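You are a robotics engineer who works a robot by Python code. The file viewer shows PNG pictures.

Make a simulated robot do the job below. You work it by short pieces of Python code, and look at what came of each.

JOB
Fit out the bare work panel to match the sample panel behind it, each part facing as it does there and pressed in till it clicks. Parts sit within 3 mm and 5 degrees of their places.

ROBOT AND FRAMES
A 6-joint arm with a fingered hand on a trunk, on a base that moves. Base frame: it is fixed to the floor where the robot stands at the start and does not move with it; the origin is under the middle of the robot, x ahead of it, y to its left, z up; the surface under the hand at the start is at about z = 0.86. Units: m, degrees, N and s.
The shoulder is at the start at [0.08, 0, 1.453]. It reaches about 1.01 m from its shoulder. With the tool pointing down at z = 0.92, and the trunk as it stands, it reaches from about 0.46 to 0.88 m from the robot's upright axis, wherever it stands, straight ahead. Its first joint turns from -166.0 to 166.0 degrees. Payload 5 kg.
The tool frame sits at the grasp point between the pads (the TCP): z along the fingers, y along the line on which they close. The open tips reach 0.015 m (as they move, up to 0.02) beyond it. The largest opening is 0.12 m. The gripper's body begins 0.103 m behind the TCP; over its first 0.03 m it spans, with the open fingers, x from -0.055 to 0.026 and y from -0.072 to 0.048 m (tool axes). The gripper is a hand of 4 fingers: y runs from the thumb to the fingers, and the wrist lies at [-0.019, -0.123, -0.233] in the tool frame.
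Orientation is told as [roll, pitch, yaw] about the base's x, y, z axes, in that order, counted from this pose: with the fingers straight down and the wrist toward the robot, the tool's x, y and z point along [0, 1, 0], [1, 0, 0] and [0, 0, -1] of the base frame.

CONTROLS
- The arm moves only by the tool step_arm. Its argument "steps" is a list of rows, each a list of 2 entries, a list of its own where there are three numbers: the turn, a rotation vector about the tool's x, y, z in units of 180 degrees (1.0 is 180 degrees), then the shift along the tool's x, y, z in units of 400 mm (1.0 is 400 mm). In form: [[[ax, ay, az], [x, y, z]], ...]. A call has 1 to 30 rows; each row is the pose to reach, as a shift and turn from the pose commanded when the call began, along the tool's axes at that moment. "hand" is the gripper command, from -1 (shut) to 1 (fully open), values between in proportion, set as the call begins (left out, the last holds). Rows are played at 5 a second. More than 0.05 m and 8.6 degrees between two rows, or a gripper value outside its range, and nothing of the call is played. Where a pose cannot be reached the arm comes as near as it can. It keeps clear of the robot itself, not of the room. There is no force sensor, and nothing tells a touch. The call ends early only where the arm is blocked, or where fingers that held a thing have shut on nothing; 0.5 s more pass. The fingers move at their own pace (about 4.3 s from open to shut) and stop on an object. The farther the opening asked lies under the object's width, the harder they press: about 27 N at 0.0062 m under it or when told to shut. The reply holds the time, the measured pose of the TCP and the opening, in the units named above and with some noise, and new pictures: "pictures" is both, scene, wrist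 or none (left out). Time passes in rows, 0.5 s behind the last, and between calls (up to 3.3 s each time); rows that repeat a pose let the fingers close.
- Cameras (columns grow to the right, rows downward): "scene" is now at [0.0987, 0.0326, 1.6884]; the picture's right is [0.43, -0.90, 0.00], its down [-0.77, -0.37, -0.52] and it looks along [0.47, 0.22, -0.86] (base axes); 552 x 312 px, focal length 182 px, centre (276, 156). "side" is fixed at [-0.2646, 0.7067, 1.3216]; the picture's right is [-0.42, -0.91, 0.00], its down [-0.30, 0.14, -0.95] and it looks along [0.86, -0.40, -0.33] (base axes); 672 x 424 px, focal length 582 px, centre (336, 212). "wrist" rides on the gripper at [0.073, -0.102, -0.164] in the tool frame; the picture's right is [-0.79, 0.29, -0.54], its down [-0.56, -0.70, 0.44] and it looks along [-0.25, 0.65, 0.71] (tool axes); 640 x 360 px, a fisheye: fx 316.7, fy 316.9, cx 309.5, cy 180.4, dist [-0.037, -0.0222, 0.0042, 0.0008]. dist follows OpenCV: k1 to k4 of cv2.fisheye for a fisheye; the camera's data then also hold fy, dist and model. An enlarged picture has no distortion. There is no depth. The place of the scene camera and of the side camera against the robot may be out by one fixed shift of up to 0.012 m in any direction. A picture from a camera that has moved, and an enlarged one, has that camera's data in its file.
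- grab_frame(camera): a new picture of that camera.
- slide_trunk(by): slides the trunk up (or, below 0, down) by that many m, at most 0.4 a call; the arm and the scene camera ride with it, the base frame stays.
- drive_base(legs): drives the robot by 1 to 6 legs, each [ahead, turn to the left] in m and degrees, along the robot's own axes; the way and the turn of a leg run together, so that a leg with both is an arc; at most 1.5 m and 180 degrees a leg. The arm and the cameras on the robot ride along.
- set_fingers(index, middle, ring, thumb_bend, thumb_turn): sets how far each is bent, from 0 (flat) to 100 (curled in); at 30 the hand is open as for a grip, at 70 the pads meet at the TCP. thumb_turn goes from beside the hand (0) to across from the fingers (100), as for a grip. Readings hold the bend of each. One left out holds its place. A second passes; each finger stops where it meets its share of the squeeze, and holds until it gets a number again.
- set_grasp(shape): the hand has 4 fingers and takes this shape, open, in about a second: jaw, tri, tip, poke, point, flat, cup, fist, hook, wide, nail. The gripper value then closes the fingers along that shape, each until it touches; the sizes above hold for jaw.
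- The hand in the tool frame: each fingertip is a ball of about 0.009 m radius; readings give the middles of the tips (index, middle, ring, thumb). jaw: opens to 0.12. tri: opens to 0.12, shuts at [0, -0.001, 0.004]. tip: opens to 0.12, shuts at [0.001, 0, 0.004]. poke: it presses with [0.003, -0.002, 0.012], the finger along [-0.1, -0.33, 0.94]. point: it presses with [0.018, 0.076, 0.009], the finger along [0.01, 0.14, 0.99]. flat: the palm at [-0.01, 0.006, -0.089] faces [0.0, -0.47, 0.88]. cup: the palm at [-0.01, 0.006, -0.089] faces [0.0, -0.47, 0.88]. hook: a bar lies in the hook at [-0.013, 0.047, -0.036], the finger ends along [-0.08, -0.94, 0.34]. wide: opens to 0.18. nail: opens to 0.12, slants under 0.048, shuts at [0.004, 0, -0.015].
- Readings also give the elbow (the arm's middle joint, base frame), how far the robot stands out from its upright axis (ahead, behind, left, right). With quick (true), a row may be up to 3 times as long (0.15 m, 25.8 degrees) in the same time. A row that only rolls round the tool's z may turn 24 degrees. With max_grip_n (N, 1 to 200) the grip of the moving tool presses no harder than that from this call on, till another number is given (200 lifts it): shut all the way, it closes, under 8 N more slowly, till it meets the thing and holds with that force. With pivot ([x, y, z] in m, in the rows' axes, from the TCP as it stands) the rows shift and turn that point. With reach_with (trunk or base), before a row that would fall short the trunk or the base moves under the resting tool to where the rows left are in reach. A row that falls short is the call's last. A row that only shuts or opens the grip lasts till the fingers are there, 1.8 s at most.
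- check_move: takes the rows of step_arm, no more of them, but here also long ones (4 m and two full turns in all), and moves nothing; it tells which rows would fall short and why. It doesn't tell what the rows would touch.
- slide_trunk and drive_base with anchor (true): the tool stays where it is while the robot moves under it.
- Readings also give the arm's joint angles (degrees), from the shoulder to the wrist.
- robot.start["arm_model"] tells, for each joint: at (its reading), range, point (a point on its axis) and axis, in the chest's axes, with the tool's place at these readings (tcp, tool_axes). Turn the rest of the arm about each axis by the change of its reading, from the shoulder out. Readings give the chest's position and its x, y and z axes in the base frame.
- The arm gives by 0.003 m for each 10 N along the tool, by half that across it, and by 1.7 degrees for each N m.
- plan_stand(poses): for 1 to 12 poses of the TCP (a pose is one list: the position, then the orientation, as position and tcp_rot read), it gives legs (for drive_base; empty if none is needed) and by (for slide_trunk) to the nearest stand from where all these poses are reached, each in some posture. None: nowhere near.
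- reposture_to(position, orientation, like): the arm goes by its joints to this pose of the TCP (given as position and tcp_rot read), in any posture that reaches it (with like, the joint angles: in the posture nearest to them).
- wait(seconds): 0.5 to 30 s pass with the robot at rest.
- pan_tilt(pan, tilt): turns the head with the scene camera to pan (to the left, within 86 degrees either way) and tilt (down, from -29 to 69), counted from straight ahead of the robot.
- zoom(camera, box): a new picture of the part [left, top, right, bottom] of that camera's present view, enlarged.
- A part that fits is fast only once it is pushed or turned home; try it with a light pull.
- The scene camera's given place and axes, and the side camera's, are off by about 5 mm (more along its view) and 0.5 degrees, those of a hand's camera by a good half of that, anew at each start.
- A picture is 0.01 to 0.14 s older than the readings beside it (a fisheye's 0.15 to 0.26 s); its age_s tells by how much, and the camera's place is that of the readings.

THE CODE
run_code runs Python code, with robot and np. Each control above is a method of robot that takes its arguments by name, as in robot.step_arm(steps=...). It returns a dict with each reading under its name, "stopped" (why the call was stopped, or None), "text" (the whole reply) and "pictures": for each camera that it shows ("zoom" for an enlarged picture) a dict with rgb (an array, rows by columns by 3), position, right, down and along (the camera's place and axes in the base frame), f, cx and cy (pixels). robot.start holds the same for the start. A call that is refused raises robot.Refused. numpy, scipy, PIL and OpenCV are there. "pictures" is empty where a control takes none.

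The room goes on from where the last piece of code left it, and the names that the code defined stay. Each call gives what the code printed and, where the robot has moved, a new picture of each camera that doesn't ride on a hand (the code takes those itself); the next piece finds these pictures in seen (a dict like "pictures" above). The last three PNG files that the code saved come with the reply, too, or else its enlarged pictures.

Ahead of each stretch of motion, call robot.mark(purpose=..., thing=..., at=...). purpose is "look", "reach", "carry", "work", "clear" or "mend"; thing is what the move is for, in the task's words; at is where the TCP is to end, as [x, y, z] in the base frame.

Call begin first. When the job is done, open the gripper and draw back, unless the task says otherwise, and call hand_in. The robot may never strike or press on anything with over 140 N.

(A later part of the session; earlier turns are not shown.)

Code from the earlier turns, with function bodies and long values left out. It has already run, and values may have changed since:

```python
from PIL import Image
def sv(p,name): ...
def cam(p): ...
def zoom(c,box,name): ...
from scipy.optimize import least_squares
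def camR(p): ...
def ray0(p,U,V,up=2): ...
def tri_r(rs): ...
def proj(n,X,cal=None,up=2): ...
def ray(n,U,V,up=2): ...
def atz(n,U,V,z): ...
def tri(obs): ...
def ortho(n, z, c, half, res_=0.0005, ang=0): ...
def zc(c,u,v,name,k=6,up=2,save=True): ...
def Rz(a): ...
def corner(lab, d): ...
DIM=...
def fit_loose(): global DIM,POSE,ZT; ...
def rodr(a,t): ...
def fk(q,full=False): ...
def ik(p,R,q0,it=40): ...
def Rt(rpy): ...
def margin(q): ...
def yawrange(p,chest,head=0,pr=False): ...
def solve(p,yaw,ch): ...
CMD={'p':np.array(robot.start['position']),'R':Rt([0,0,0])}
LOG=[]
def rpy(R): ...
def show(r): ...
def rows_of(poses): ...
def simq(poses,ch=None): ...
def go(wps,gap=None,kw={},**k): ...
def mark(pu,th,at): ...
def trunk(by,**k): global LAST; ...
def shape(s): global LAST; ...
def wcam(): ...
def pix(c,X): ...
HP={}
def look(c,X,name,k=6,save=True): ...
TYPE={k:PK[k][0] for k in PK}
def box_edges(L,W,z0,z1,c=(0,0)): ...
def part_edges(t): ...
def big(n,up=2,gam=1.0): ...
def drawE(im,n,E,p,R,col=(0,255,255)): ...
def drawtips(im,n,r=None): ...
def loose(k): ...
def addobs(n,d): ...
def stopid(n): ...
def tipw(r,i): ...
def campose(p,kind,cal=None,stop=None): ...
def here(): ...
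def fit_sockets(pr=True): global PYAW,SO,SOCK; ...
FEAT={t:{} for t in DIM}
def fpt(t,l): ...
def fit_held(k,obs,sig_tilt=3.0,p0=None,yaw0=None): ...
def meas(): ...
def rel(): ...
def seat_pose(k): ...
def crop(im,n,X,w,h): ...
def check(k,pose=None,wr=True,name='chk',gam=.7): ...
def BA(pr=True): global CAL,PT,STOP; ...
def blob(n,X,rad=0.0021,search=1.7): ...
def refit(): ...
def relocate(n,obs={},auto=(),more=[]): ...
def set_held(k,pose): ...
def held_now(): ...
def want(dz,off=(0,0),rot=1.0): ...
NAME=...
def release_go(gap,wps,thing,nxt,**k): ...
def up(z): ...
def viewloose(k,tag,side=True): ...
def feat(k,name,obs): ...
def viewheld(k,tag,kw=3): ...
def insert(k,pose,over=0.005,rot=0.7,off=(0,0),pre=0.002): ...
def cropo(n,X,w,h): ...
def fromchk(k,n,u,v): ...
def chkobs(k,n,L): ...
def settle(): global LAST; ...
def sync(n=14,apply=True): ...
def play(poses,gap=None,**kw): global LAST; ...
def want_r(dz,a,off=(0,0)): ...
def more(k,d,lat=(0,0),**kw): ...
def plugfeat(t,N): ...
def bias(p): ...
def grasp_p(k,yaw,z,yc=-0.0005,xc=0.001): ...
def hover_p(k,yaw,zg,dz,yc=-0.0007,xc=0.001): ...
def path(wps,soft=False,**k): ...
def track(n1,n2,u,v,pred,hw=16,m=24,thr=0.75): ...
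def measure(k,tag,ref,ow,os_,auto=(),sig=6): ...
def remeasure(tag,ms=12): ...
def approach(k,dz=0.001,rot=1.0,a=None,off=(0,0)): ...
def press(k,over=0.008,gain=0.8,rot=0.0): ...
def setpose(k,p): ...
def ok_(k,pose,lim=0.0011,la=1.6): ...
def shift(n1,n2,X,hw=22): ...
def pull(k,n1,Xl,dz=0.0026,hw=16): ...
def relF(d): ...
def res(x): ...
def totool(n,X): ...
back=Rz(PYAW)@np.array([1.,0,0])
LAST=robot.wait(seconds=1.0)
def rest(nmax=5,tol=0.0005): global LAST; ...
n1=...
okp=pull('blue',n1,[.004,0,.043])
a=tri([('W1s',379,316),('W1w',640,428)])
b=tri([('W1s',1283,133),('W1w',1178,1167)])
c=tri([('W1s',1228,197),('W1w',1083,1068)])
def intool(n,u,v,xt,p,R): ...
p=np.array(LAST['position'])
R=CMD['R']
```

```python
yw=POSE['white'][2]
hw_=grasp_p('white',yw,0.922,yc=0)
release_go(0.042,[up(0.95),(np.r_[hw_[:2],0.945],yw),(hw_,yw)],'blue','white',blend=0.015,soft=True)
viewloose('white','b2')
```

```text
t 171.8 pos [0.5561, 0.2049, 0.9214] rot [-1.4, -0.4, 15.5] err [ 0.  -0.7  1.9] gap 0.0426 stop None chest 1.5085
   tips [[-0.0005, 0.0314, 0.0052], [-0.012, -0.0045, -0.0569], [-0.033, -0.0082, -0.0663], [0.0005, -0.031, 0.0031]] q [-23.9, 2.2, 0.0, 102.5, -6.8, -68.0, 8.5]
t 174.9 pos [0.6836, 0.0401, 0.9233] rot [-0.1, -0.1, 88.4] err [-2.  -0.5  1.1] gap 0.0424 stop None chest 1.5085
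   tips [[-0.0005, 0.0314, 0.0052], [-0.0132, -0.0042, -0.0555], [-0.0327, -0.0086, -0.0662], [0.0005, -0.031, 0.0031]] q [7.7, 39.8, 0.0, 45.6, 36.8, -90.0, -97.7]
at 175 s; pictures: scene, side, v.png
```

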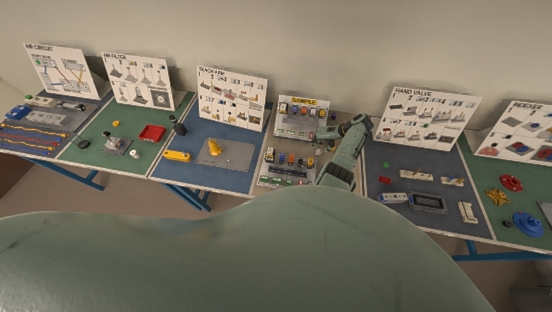

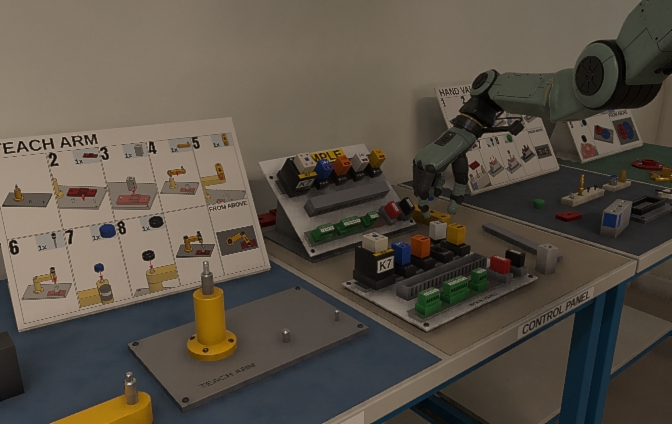

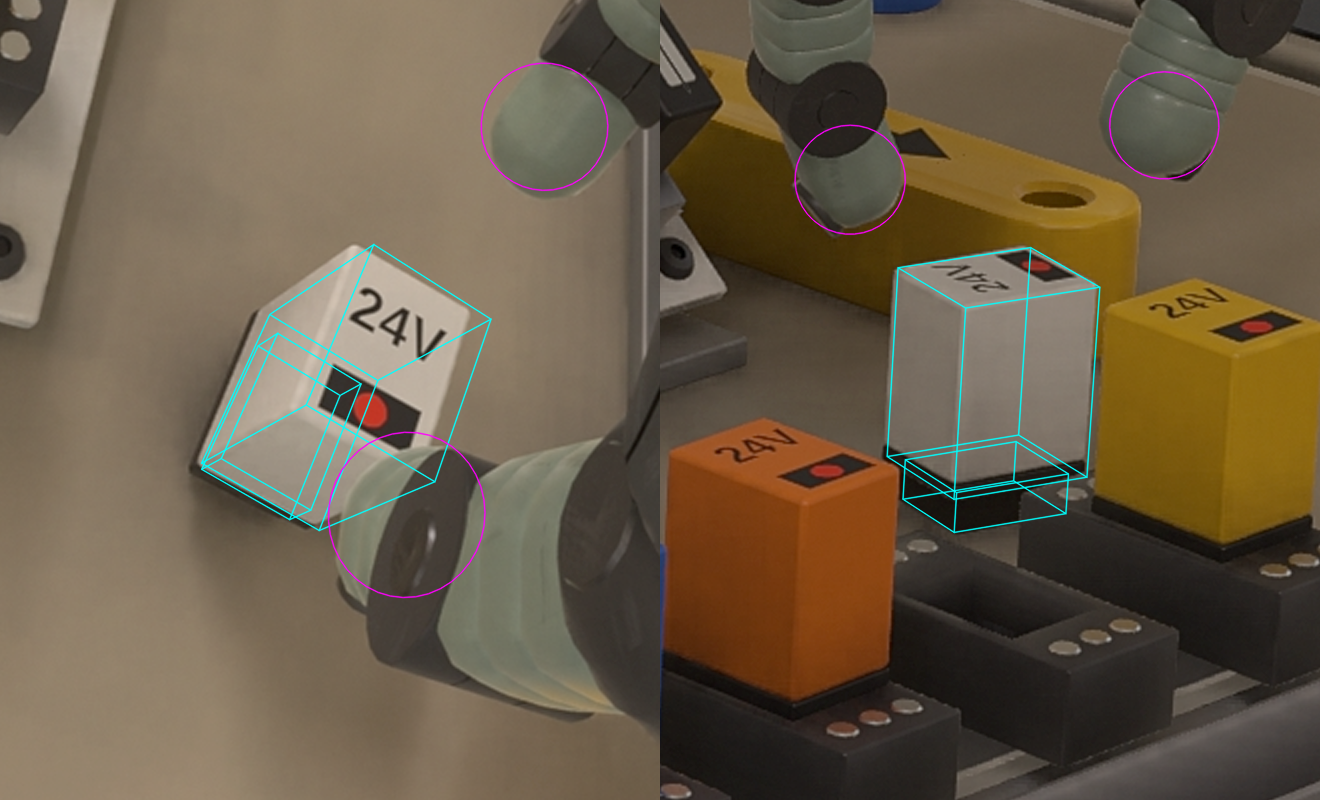

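```python
g=grasp_p('white',yw,0.886,yc=0.0005)
mark('reach',NAME['white'],g)
go([(g,yw)],v=0.018); play(here(),gap=0)
print(LAST['finger_gap'])
if 0.019<LAST['finger_gap']<0.027:
    h=hover_p('white',PYAW,0.886,0.008,yc=0.0005)
    w2=np.r_[(h+back*0.05)[:2],0.942]
    mark('carry',NAME['white'],h)
    go([up(0.925),(w2,PYAW+10),(np.r_[h[:2],0.942],PYAW),(h,PYAW)],blend=0.012,soft=True)
    print(rest(6)); viewheld('white','b3')
else: viewloose('white','b3')
```

```text
t 176.2 pos [0.6842, 0.0398, 0.8862] rot [0.0, -0.1, 88.4] err [-1.4 -0.3  0. ] gap 0.0424 stop None chest 1.5085
   tips [[-0.0005, 0.0314, 0.0052], [-0.0132, -0.0042, -0.0555], [-0.0327, -0.0086, -0.0662], [0.0005, -0.031, 0.0031]] q [7.7, 42.6, 0.0, 34.1, 37.1, -83.0, -102.9]
t 177.7 pos [0.6842, 0.0399, 0.8863] rot [-0.1, 0.0, 88.4] err [-1.4 -0.2  0.1] gap 0.0194 stop None chest 1.5085
   tips [[0.0016, 0.0177, 0.0045], [-0.0113, -0.0039, -0.0634], [-0.0327, -0.0078, -0.0722], [0.0006, -0.0226, 0.0037]] q [7.7, 42.5, 0.0, 34.2, 37.1, -83.0, -102.9]
0.0194
t 181.0 pos [0.5816, 0.1077, 0.9283] rot [0.1, 0.0, 14.4] err [-1.  -0.4  1. ] gap 0.0192 stop None chest 1.5086
   tips [[0.0016, 0.0177, 0.0045], [-0.0114, -0.0032, -0.0686], [-0.0331, -0.0054, -0.0778], [0.0006, -0.0226, 0.0037]] q [-8.5, 2.2, 0.0, 103.9, 3.9, -69.3, -6.1]
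t 181.7 pos [0.5824, 0.1082, 0.9257] rot [0.1, 0.0, 14.5] err [-0.2  0.1 -1.6] gap 0.0192 stop None chest 1.5088
   tips [[0.0016, 0.0177, 0.0045], [-0.0114, -0.0032, -0.0686], [-0.0331, -0.0054, -0.0778], [0.0006, -0.0226, 0.0037]] q [-8.5, 2.3, 0.0, 103.8, 3.9, -69.3, -6.1]
True
at 182 s; pictures: scene, side, b3w.png, b3s.png
```

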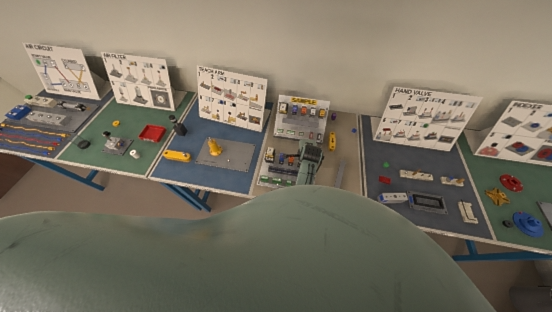

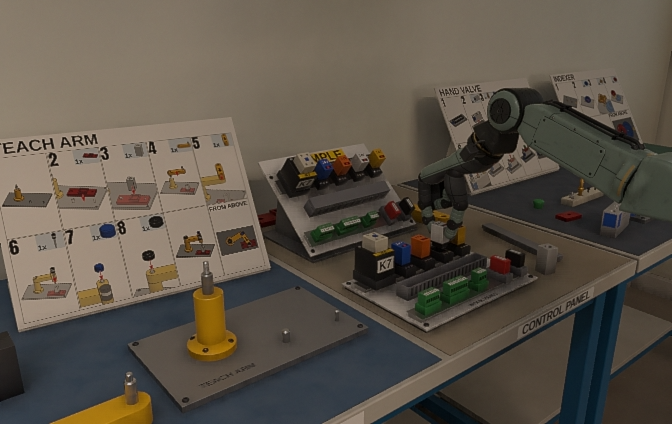

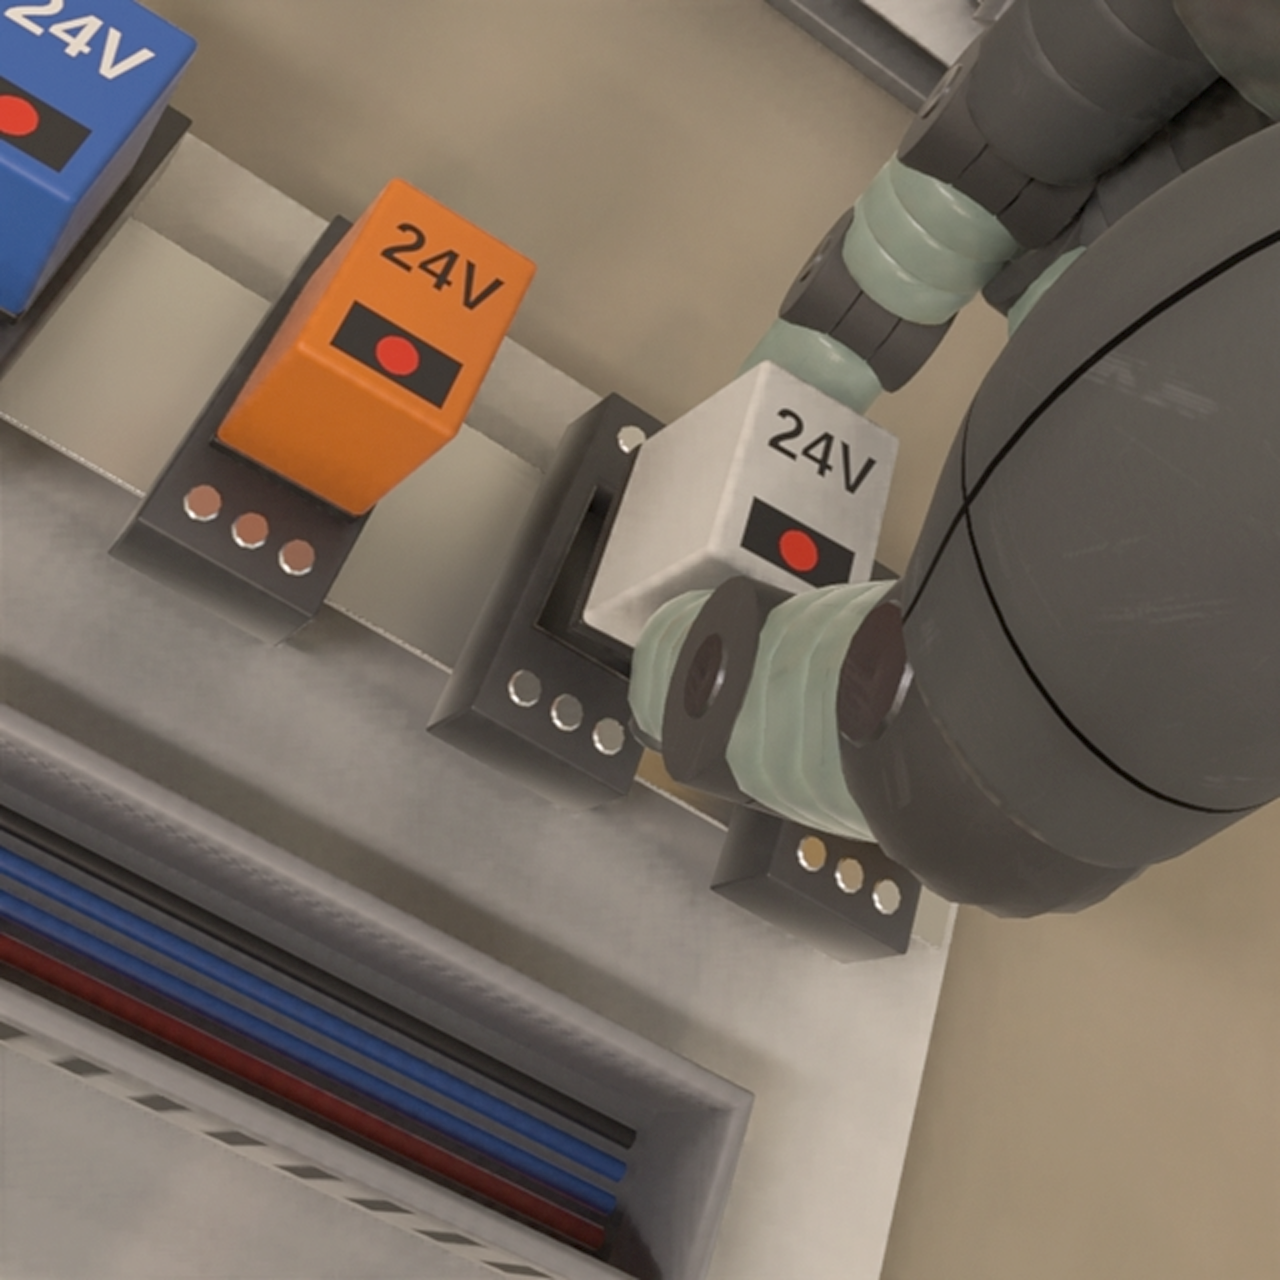

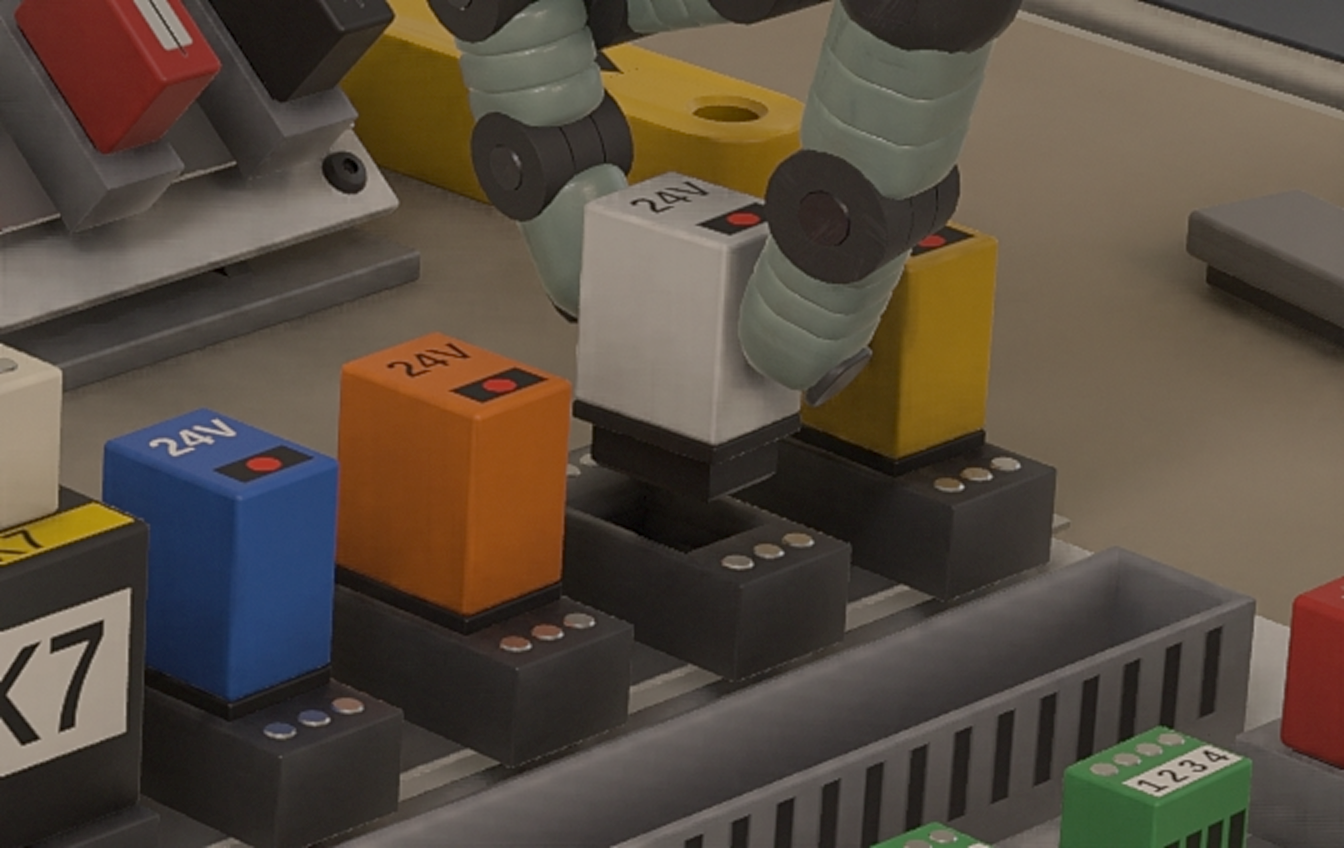

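```python
ref={'s2f':(250,529),'s3f':(566,712),'s4f':(849,875),'_coverBR':(755,1095)}
ow={'led':(798,550),'rBL':(753,497),'rBR':(855,553),'rFL':(741,545),'tBL':(766,358),'tBR':(900,435),'gBL':(643,440),'gFL':(581,619),'tFL':(711,552)}
os_={'led':(743,218),'tBL':(585,205),'tBR':(672,171),'rFL':(730,235),'rBL':(695,221),'gFL':(714,449),'gFR':(802,414),'gBL':(574,401),'tFL':(726,249),'fFL':(709,501),'fBL':(591,459),'fFR':(777,473)}
gp=measure('white','b3',ref,ow,os_)
if ok_('white',gp,0.004,7):
    approach('white',rot=0.9); gp=remeasure('b4')
```

```text
reloc b3w ['s2f', 's3f', 's4f', '_coverBR'] [0.35 0.48 1.13] [-0.   0.6  0.6 -0.1 -0.4 -0.6 -0.2  0.2]
white foot vs socket (back,left,up) mm [-2.53 -0.46  8.64] rot [-0.18  0.03  4.06] sd [0.18 0.19 0.12 0.24 0.21 0.3 ]
   res [ 1 -1  1  0  0  0  0  0 -1  1  1  3 -2  2  0  2 -1 -4  0  1  0 -1  0  0  0  1  1  4  1  0 -1 -1 -1 -1  0  0 -1 -1  0  0 -3 -2]
to (array([0.5849, 0.109 , 0.9197]), array([ 0.1673, -0.0236, 10.7659]))
t 182.5 pos [0.5851, 0.1079, 0.9204] rot [0.0, 0.1, 10.9] err [ 0.2 -1.1  0.7] gap 0.0188 stop None chest 1.5088
   tips [[0.0016, 0.0177, 0.0045], [-0.0114, -0.0032, -0.0686], [-0.0331, -0.0054, -0.0778], [0.0006, -0.0226, 0.0037]] q [-9.7, 2.3, 0.0, 102.5, 0.9, -67.9, -1.2]
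t 183.0 pos [0.5851, 0.1078, 0.9204] rot [0.0, 0.1, 10.9] err [ 0.2 -1.2  0.7] gap 0.0188 stop None chest 1.5088
   tips [[0.0016, 0.0177, 0.0045], [-0.0114, -0.0032, -0.0686], [-0.0331, -0.0054, -0.0778], [0.0006, -0.0226, 0.0037]] q [-9.7, 2.3, 0.0, 102.6, 0.8, -67.9, -1.2]
reloc b4w ['s2f', 's3f', 's4f', '_coverBR'] [-0.62  0.78  1.75] [ 0.   0.9  0.2 -0.2 -0.3 -0.5 -0.2 -0.4]
['w:led', 'w:rBL', 'w:rBR', 'w:rFL', 'w:tBL', 'w:tBR', 'w:gFL', 'w:tFL', 's:led', 's:tBL', 's:tBR', 's:rFL', 's:rBL', 's:gFL', 's:tFL']
white foot vs socket (back,left,up) mm [ 0.81 -0.14  1.14] rot [-0.64 -0.19  1.41] sd [0.28 0.27 0.17 0.36 0.35 0.34]
   res [ 1 -1  1  1  0 -1  1  1 -3  0  1  1  0  1 -2 -3  0  1 -1 -2  1  0  0  1  1  4 -1  0  1 -1]
at 183 s; pictures: scene, side, chk.png
```

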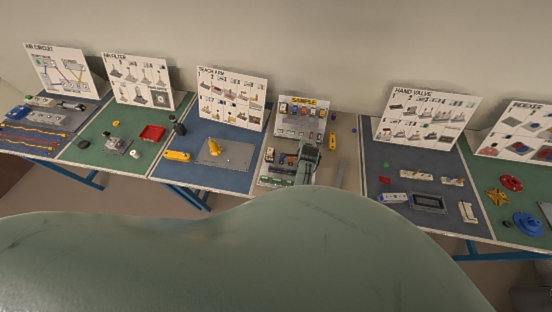

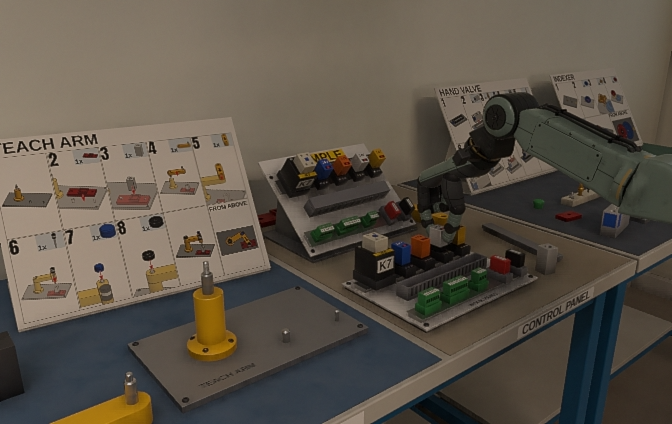

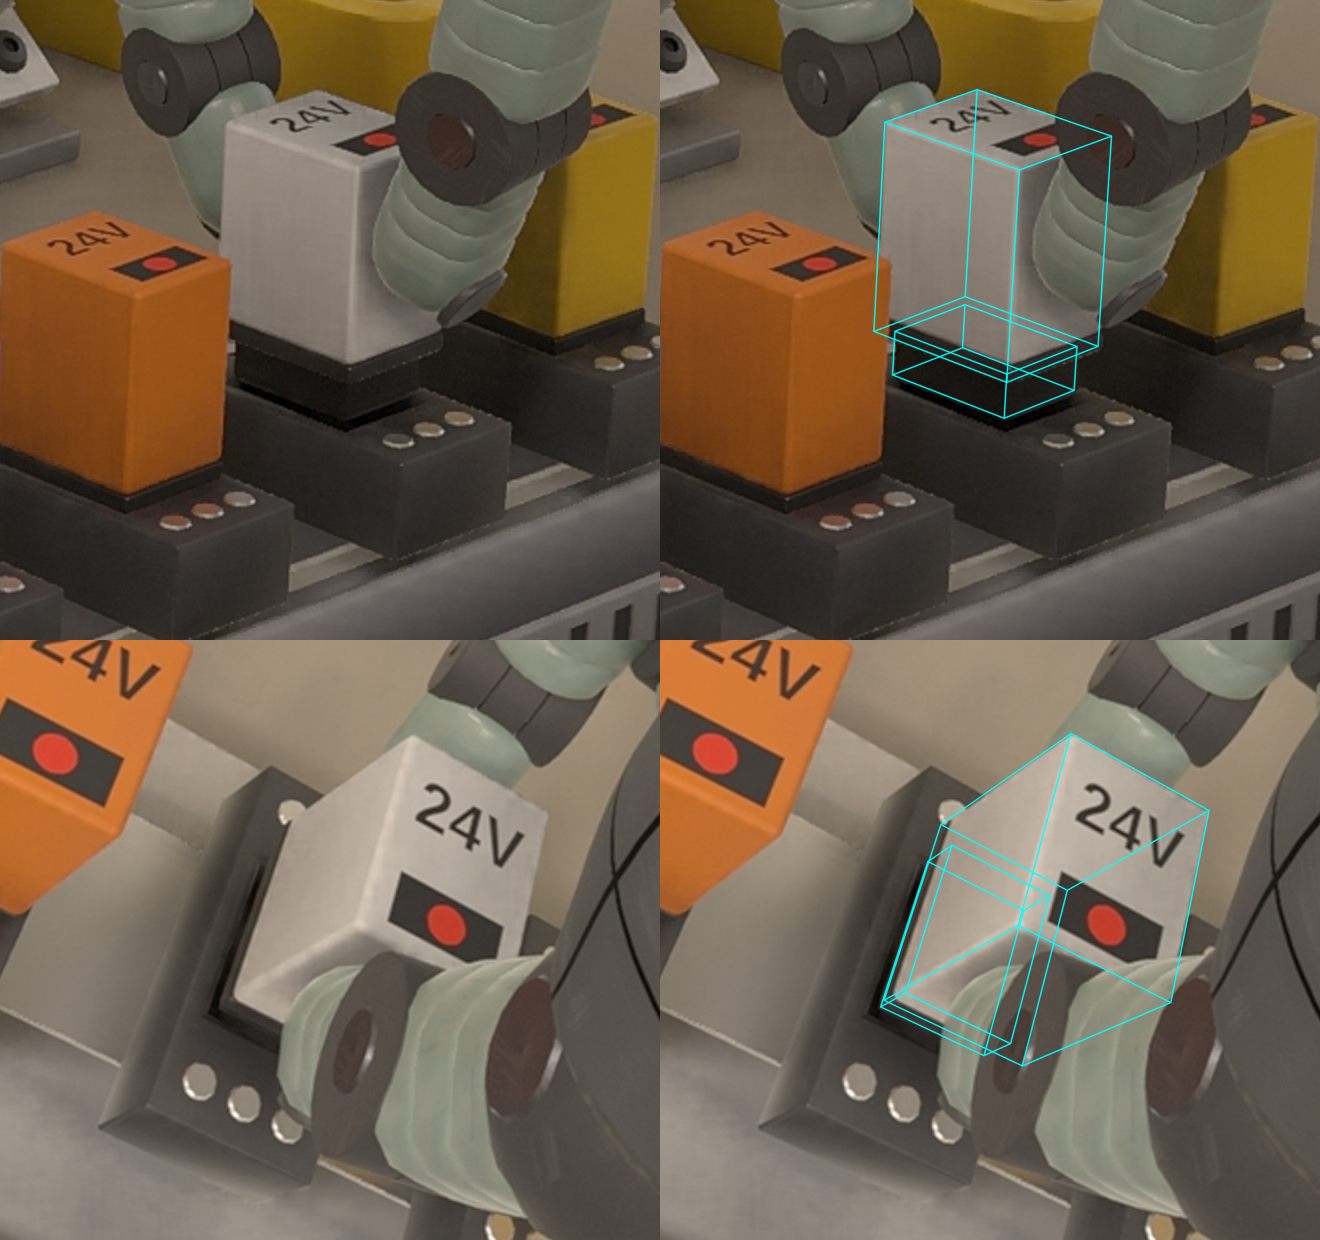

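```python
if ok_('white',gp): n1=press('white',over=0.0095,rot=0.6)
```

```text
t 184.6 pos [0.5832, 0.1083, 0.9122] rot [0.6, -0.2, 9.9] err [-1.2 -0.4 10.6] gap 0.019 stop None chest 1.5092
   tips [[0.0016, 0.0177, 0.0045], [-0.0114, -0.0032, -0.0686], [-0.0331, -0.0054, -0.0778], [0.0006, -0.0226, 0.0037]] q [-9.6, 2.1, 0.0, 100.9, 0.7, -65.8, -0.1]
[1.0, 0.0, 0.0019]
at 185 s; pictures: scene, side, chk.png
```

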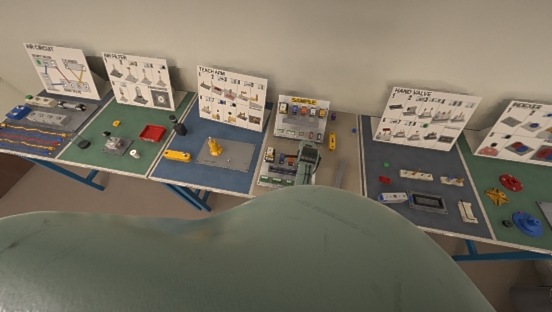

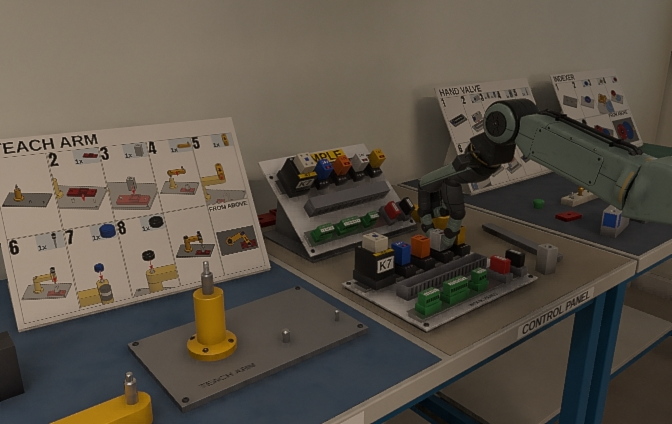

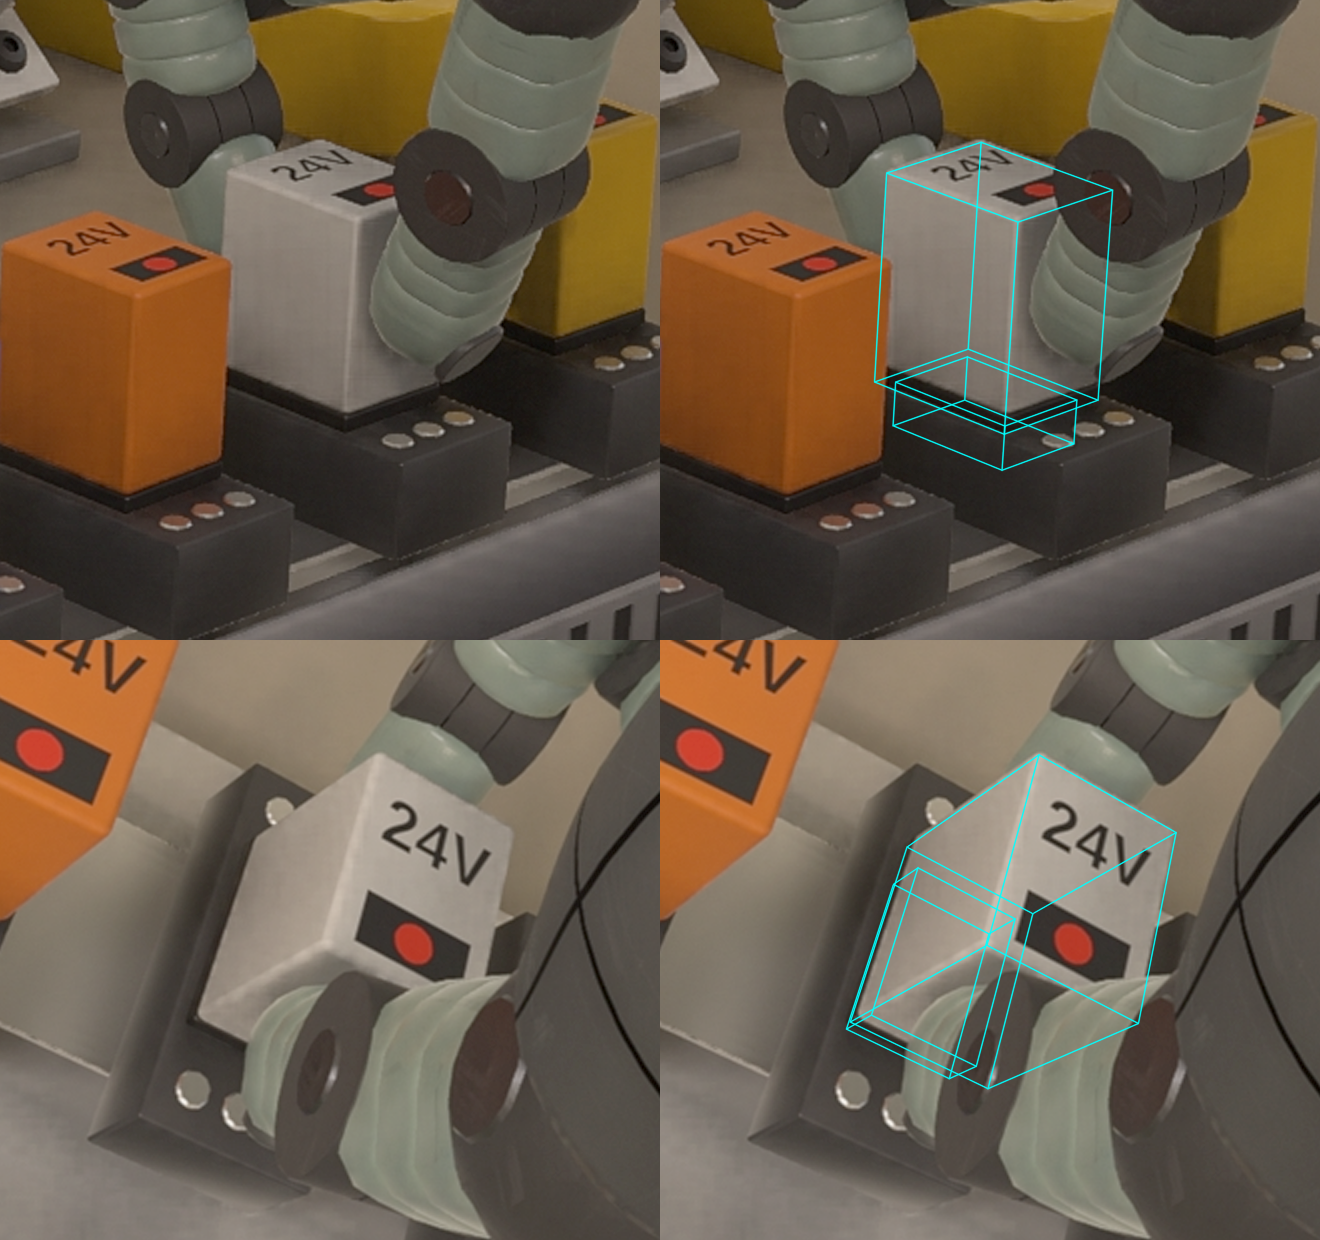

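```python
okp=pull('white',n1,[.004,0,.043]); print(okp)
look('side',np.r_[0.602,-0.107,0.86],'c0s',save=False); Image.fromarray(big('c0s',gam=.65)).save('c0s.png')
look('side',np.r_[0.79,0.22,0.95],'c1s',save=False); Image.fromarray(big('c1s',gam=.65)).save('c1s.png')
look('scene',np.r_[0.602,-0.107,0.86],'c0c',save=False); Image.fromarray(big('c0c',gam=.65)).save('c0c.png')
print(FEAT.keys(), {k:v for k,v in PT.items() if 'cover' in k})
```

```text
t 185.8 pos [0.5847, 0.1075, 0.9133] rot [0.5, 0.3, 10.0] err [ 0.3 -1.2 -0.4] gap 0.0187 stop None chest 1.5089
   tips [[0.0017, 0.0181, 0.0047], [-0.0114, -0.0032, -0.0686], [-0.0331, -0.005, -0.0787], [0.0006, -0.0226, 0.0037]] q [-9.6, 2.1, 0.0, 101.6, 0.7, -66.8, -0.2]
chest tilt [1.0, -0.0001, -0.0007]
  moved right -0.17 up 0.08 mm (match 0.98)
True
dict_keys(['relay', 'aux', 'K', 'g4', 'g6', 'g8', 'fuse']) {'_coverFL': array([0.4663, 0.2449, 0.8858]), '_coverBL': array([0.4918, 0.2515, 0.8857]), '_coverFR': array([0.5177, 0.045 , 0.8859]), '_coverBR': array([0.5434, 0.0518, 0.8858])}
at 186 s; pictures: scene, side, c0s.png, c1s.png, c0c.png
```

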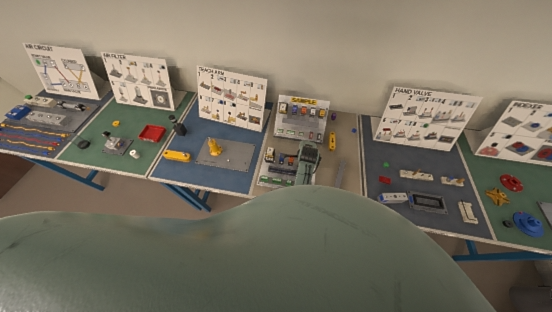

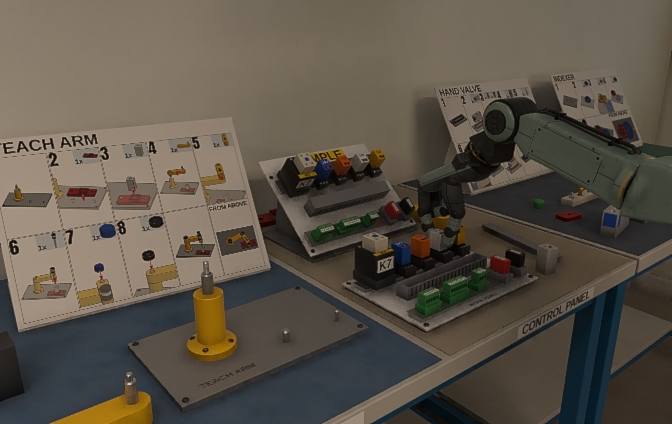

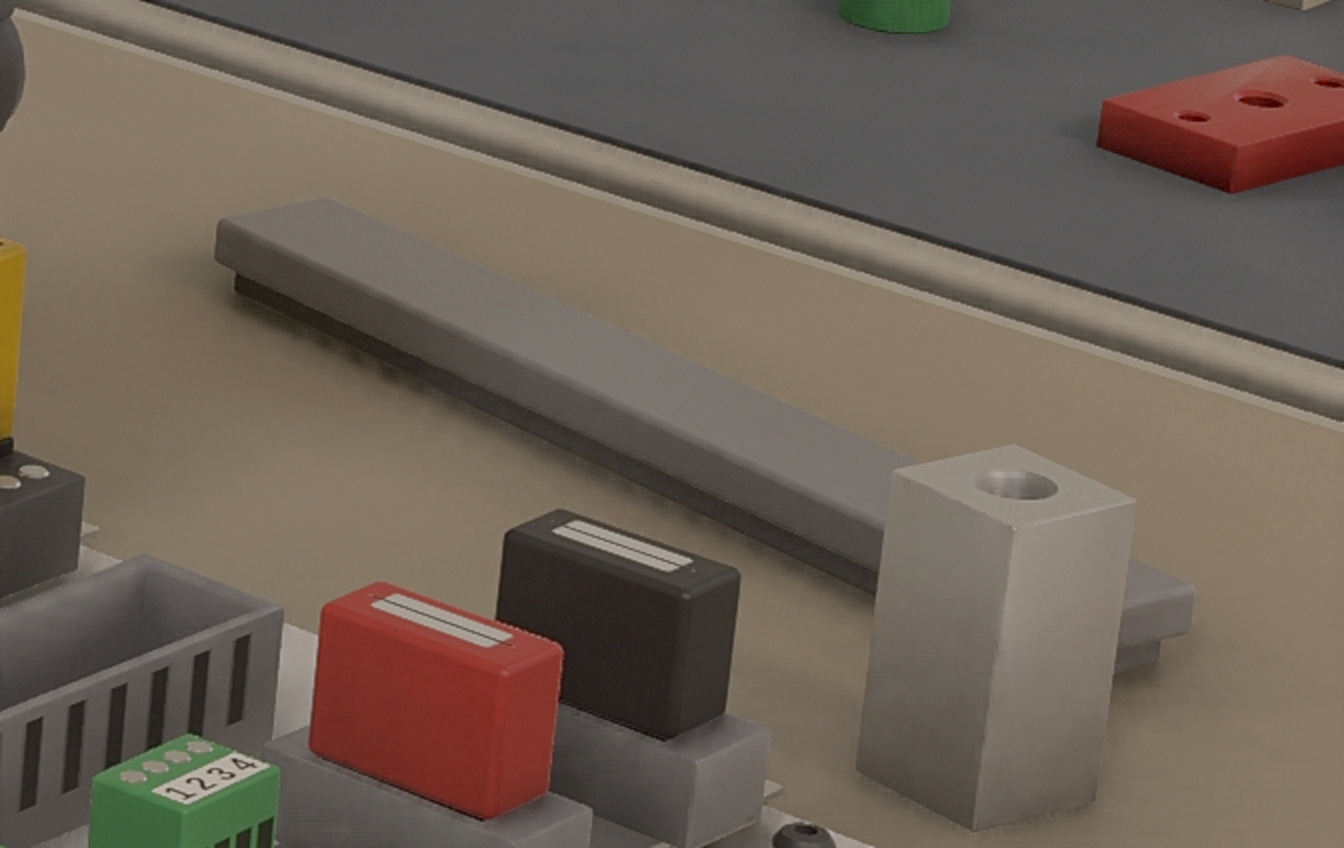

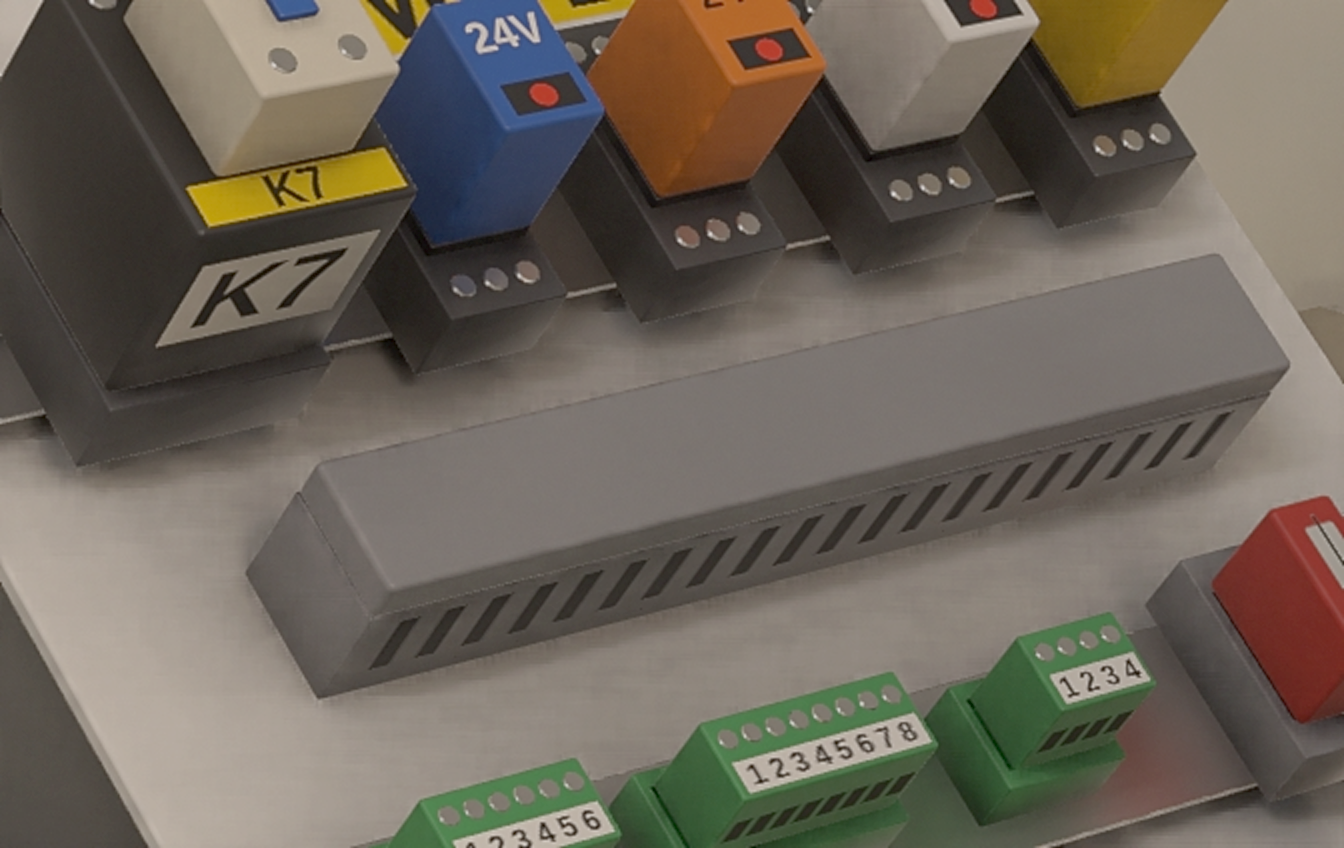

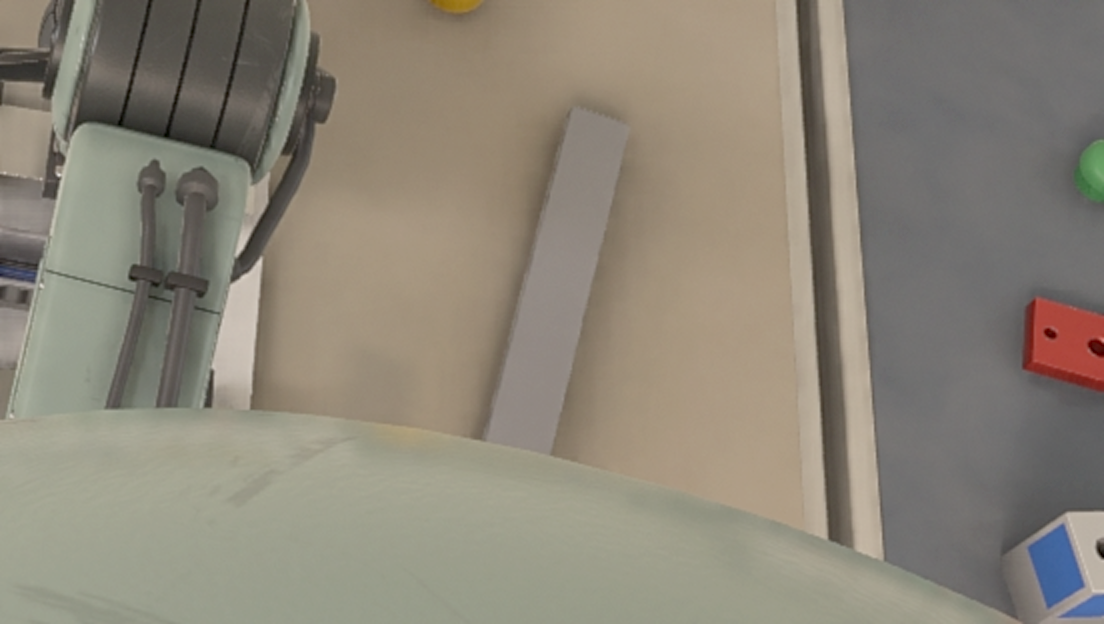

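```python
TYPE['cover']='cover'; FEAT['cover']={}
cobs=[('c0s','tBR',217,221),('c0s','tFR',328,197),('c0s','bBR',214,261),('c0s','fBR',234,289),('c0s','tFL',1195,585),('c0s','bFL',1190,632),('c0s','fFL',1158,665),
('c0s','tBR-tBL',883,532),('c0s','bBR-bBL',878,571),('c0s','fBR-fBL',875,596),('c0s','tFR-tFL',905,465),
('c0c','tBR',573,107),('c0c','tFR',631,125),('c0c','tBR-tBL',488,440),('c0c','tFR-tFL',551,455)]
def cres(x,obs):
    d=x[3:]; p=np.r_[x[:2],ZT]; R=Rz(x[2]); r=[]
    for n,l,u,v in obs:
        w=0.4 if n.endswith('c') else 1
        if '-' in l:
            a,b=proj(n,np.array([p+R@corner(m,d) for m in l.split('-')])); dd=(b-a)/np.linalg.norm(b-a); e=np.array([u+.5,v+.5])-a; r+=[w*(dd[0]*e[1]-dd[1]*e[0])]
        else: r+=list(w*(proj(n,p+R@corner(l,d))[0]-[u+.5,v+.5]))
    return np.r_[r,(d[1]-0.2068)/0.0005,(d[0]-0.0264)/0.0005,((d[1]-d[4])-(d[0]-d[3]))/0.002]
s=least_squares(cres,np.r_[0.602,-0.107,92.5,0.0264,0.2068,0.0145,0.02,0.2,0.007],args=(cobs,),x_scale=[1e-3,1e-3,1]+[1e-3]*6)
print(s.x,np.round(s.fun,1))
POSE['cover']=s.x[:3].copy(); DIM['cover']=s.x[3:].copy()
im=big('c0s',gam=.65); drawE(im,'c0s',part_edges('cover'),*loose('cover')); Image.fromarray(im).save('v.png')
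print({k:np.round(Rz(PYAW).T@(SOCK[k]-SOCK['cover'])*1000,1).tolist() for k in SOCK})
print([(r['shape'],r['finger_gap'],r['fingertips']) for p,R,r in LOG if r['shape']!='tip'][:12])
```

```text
[ 0.6013 -0.106  92.5226  0.0264  0.206   0.0133  0.0198  0.2012  0.0058] [-0.1 -0.1 -0.   1.9 -0.5 -2.  -0.6  0.8 -0.2  4.8 -1.2  0.6  0.  -0.8  1.8 -1.   1.2  5.3 -0.1 -0.3 -0.3  0.2 -1.5 -1.  -1.6 -0.1 -0.9]
{'K': [66.0, 105.3, 0.1], 'g6': [-62.2, 108.2, -3.9], 'g8': [-62.0, 45.0, -3.9], 'g4': [-62.1, -15.1, -3.9], 'cover': [0.0, 0.0, 0.0], 'red': [-62.5, -72.1, -1.8], 'black': [-62.6, -116.1, -1.8], 'blue': [66.1, 42.2, 0.1], 'orange': [66.1, -8.0, 0.1], 'white': [66.1, -58.1, 0.1], 'yellow': [66.1, -108.1, 0.1], 'aux': [66.0, 105.3, 45.0]}
[('tri', 0.066, [[0.0113, 0.0423, 0.0051], [-0.0125, 0.0423, 0.0046], [-0.0325, -0.0077, -0.0651], [-0.0002, -0.043, 0.0029]]), ('tri', 0.066, [[0.0113, 0.0423, 0.0051], [-0.0125, 0.0423, 0.0046], [-0.0325, -0.0077, -0.0651], [-0.0002, -0.043, 0.0029]]), ('tri', 0.0368, [[0.0107, 0.027, 0.005], [-0.0123, 0.028, 0.0039], [-0.0331, -0.0073, -0.0726], [-0.0001, -0.0304, 0.0038]]), ('tri', 0.0364, [[0.0107, 0.027, 0.005], [-0.0114, 0.027, 0.0035], [-0.0326, -0.0054, -0.0779], [-0.0001, -0.0304, 0.0038]]), ('tri', 0.0364, [[0.0107, 0.027, 0.005], [-0.0114, 0.027, 0.0035], [-0.0326, -0.0054, -0.0779], [-0.0001, -0.0304, 0.0038]]), ('tri', 0.0366, [[0.0107, 0.027, 0.005], [-0.0114, 0.027, 0.0035], [-0.0326, -0.0054, -0.0779], [-0.0004, -0.0301, 0.0027]]), ('tri', 0.0362, [[0.0107, 0.027, 0.005], [-0.0114, 0.027, 0.0035], [-0.0326, -0.0054, -0.0779], [-0.0007, -0.0302, 0.0049]]), ('tri', 0.0563, [[0.0108, 0.037, 0.0045], [-0.0115, 0.0373, 0.0043], [-0.0321, -0.0075, -0.0665], [-0.0005, -0.0389, 0.0035]]), ('tri', 0.0563, [[0.0108, 0.037, 0.0045],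 [-0.0115, 0.0373, 0.0043], [-0.0329, -0.0084, -0.0664], [-0.0005, -0.0389, 0.0035]]), ('tri', 0.0421, [[0.0105, 0.0298, 0.0052], [-0.012, 0.0299, 0.0051], [-0.0329, -0.0084, -0.0664], [0.0008, -0.0308, 0.0026]]), ('tri', 0.0237, [[0.0105, 0.0196, 0.0034], [-0.0104, 0.0198, 0.0038], [-0.0328, -0.0081, -0.0718], [-0.0003, -0.0212, 0.0029]]), ('tri', 0.0236, [[0.0105, 0.0196, 0.0034], [-0.0104, 0.0198, 0.0038], [-0.0325, -0.0059, -0.078], [-0.0003, -0.0212, 0.0029]])]
at 186 s; pictures: v.png
```

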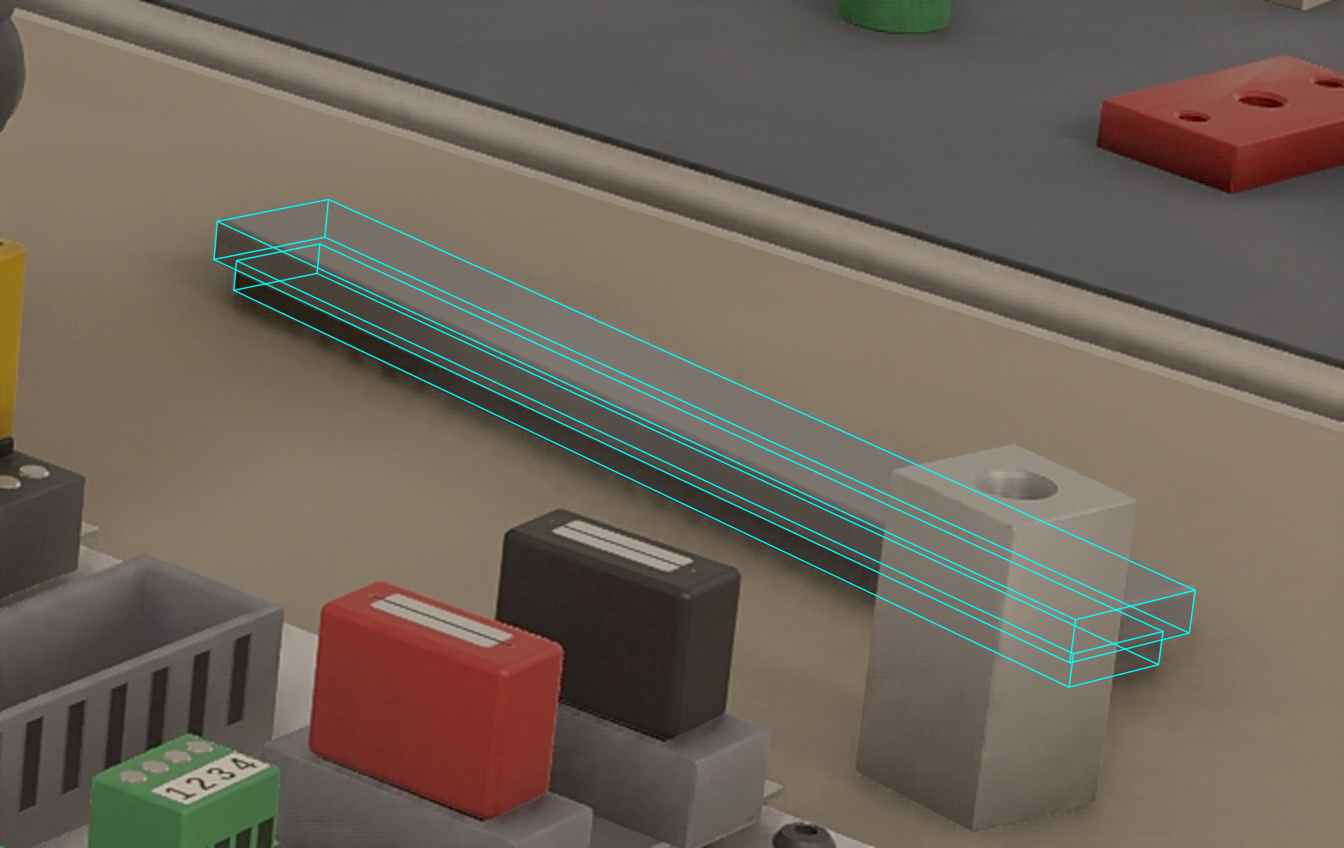

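```python
def tray(n,u,v):
    r=HP[n][2]; p=np.array(r['position']); R=Rt(r['tcp_rot']); o,d=ray(n,u,v); return R.T@(o-p),R.T@d
def inter(a,b):
    A=np.zeros((3,3));B=np.zeros(3)
    for o,d in(a,b):
        d=d/np.linalg.norm(d); M=np.eye(3)-np.outer(d,d);A+=M;B+=M@o
    x=np.linalg.solve(A,B); return x,np.linalg.norm(np.cross(x-a[0],a[1]/np.linalg.norm(a[1])))
print('PIP',inter(tray('a1w',985,70),tray('b1s',393,318)))
print('DIP',inter(tray('a1w',852,247),tray('a1s',484,98)), inter(tray('b3w',808,275),tray('b3s',503,165)))
print('thumb IP',inter(tray('b3w',705,675),tray('b3s',823,217)))
print(Rt([0,0,92]),Rt([0,3,0]))
```

```text
PIP (array([ 0.0141,  0.0444, -0.0393]), np.float64(7.76309006438197e-06))
DIP (array([ 0.0115,  0.0328, -0.0113]), np.float64(0.0009699237039945243)) (array([ 0.011 ,  0.0274, -0.0126]), np.float64(0.001432583375677925))
thumb IP (array([ 0.01  , -0.0344, -0.0222]), np.float64(0.00014768048049757082))
[[-0.9994 -0.0349  0.    ]
 [-0.0349  0.9994  0.    ]
 [ 0.      0.     -1.    ]] [[ 0.      0.9986 -0.0523]
 [ 1.      0.      0.    ]
 [ 0.     -0.0523 -0.9986]]
at 186 s; pictures: none, as the robot has not moved
```

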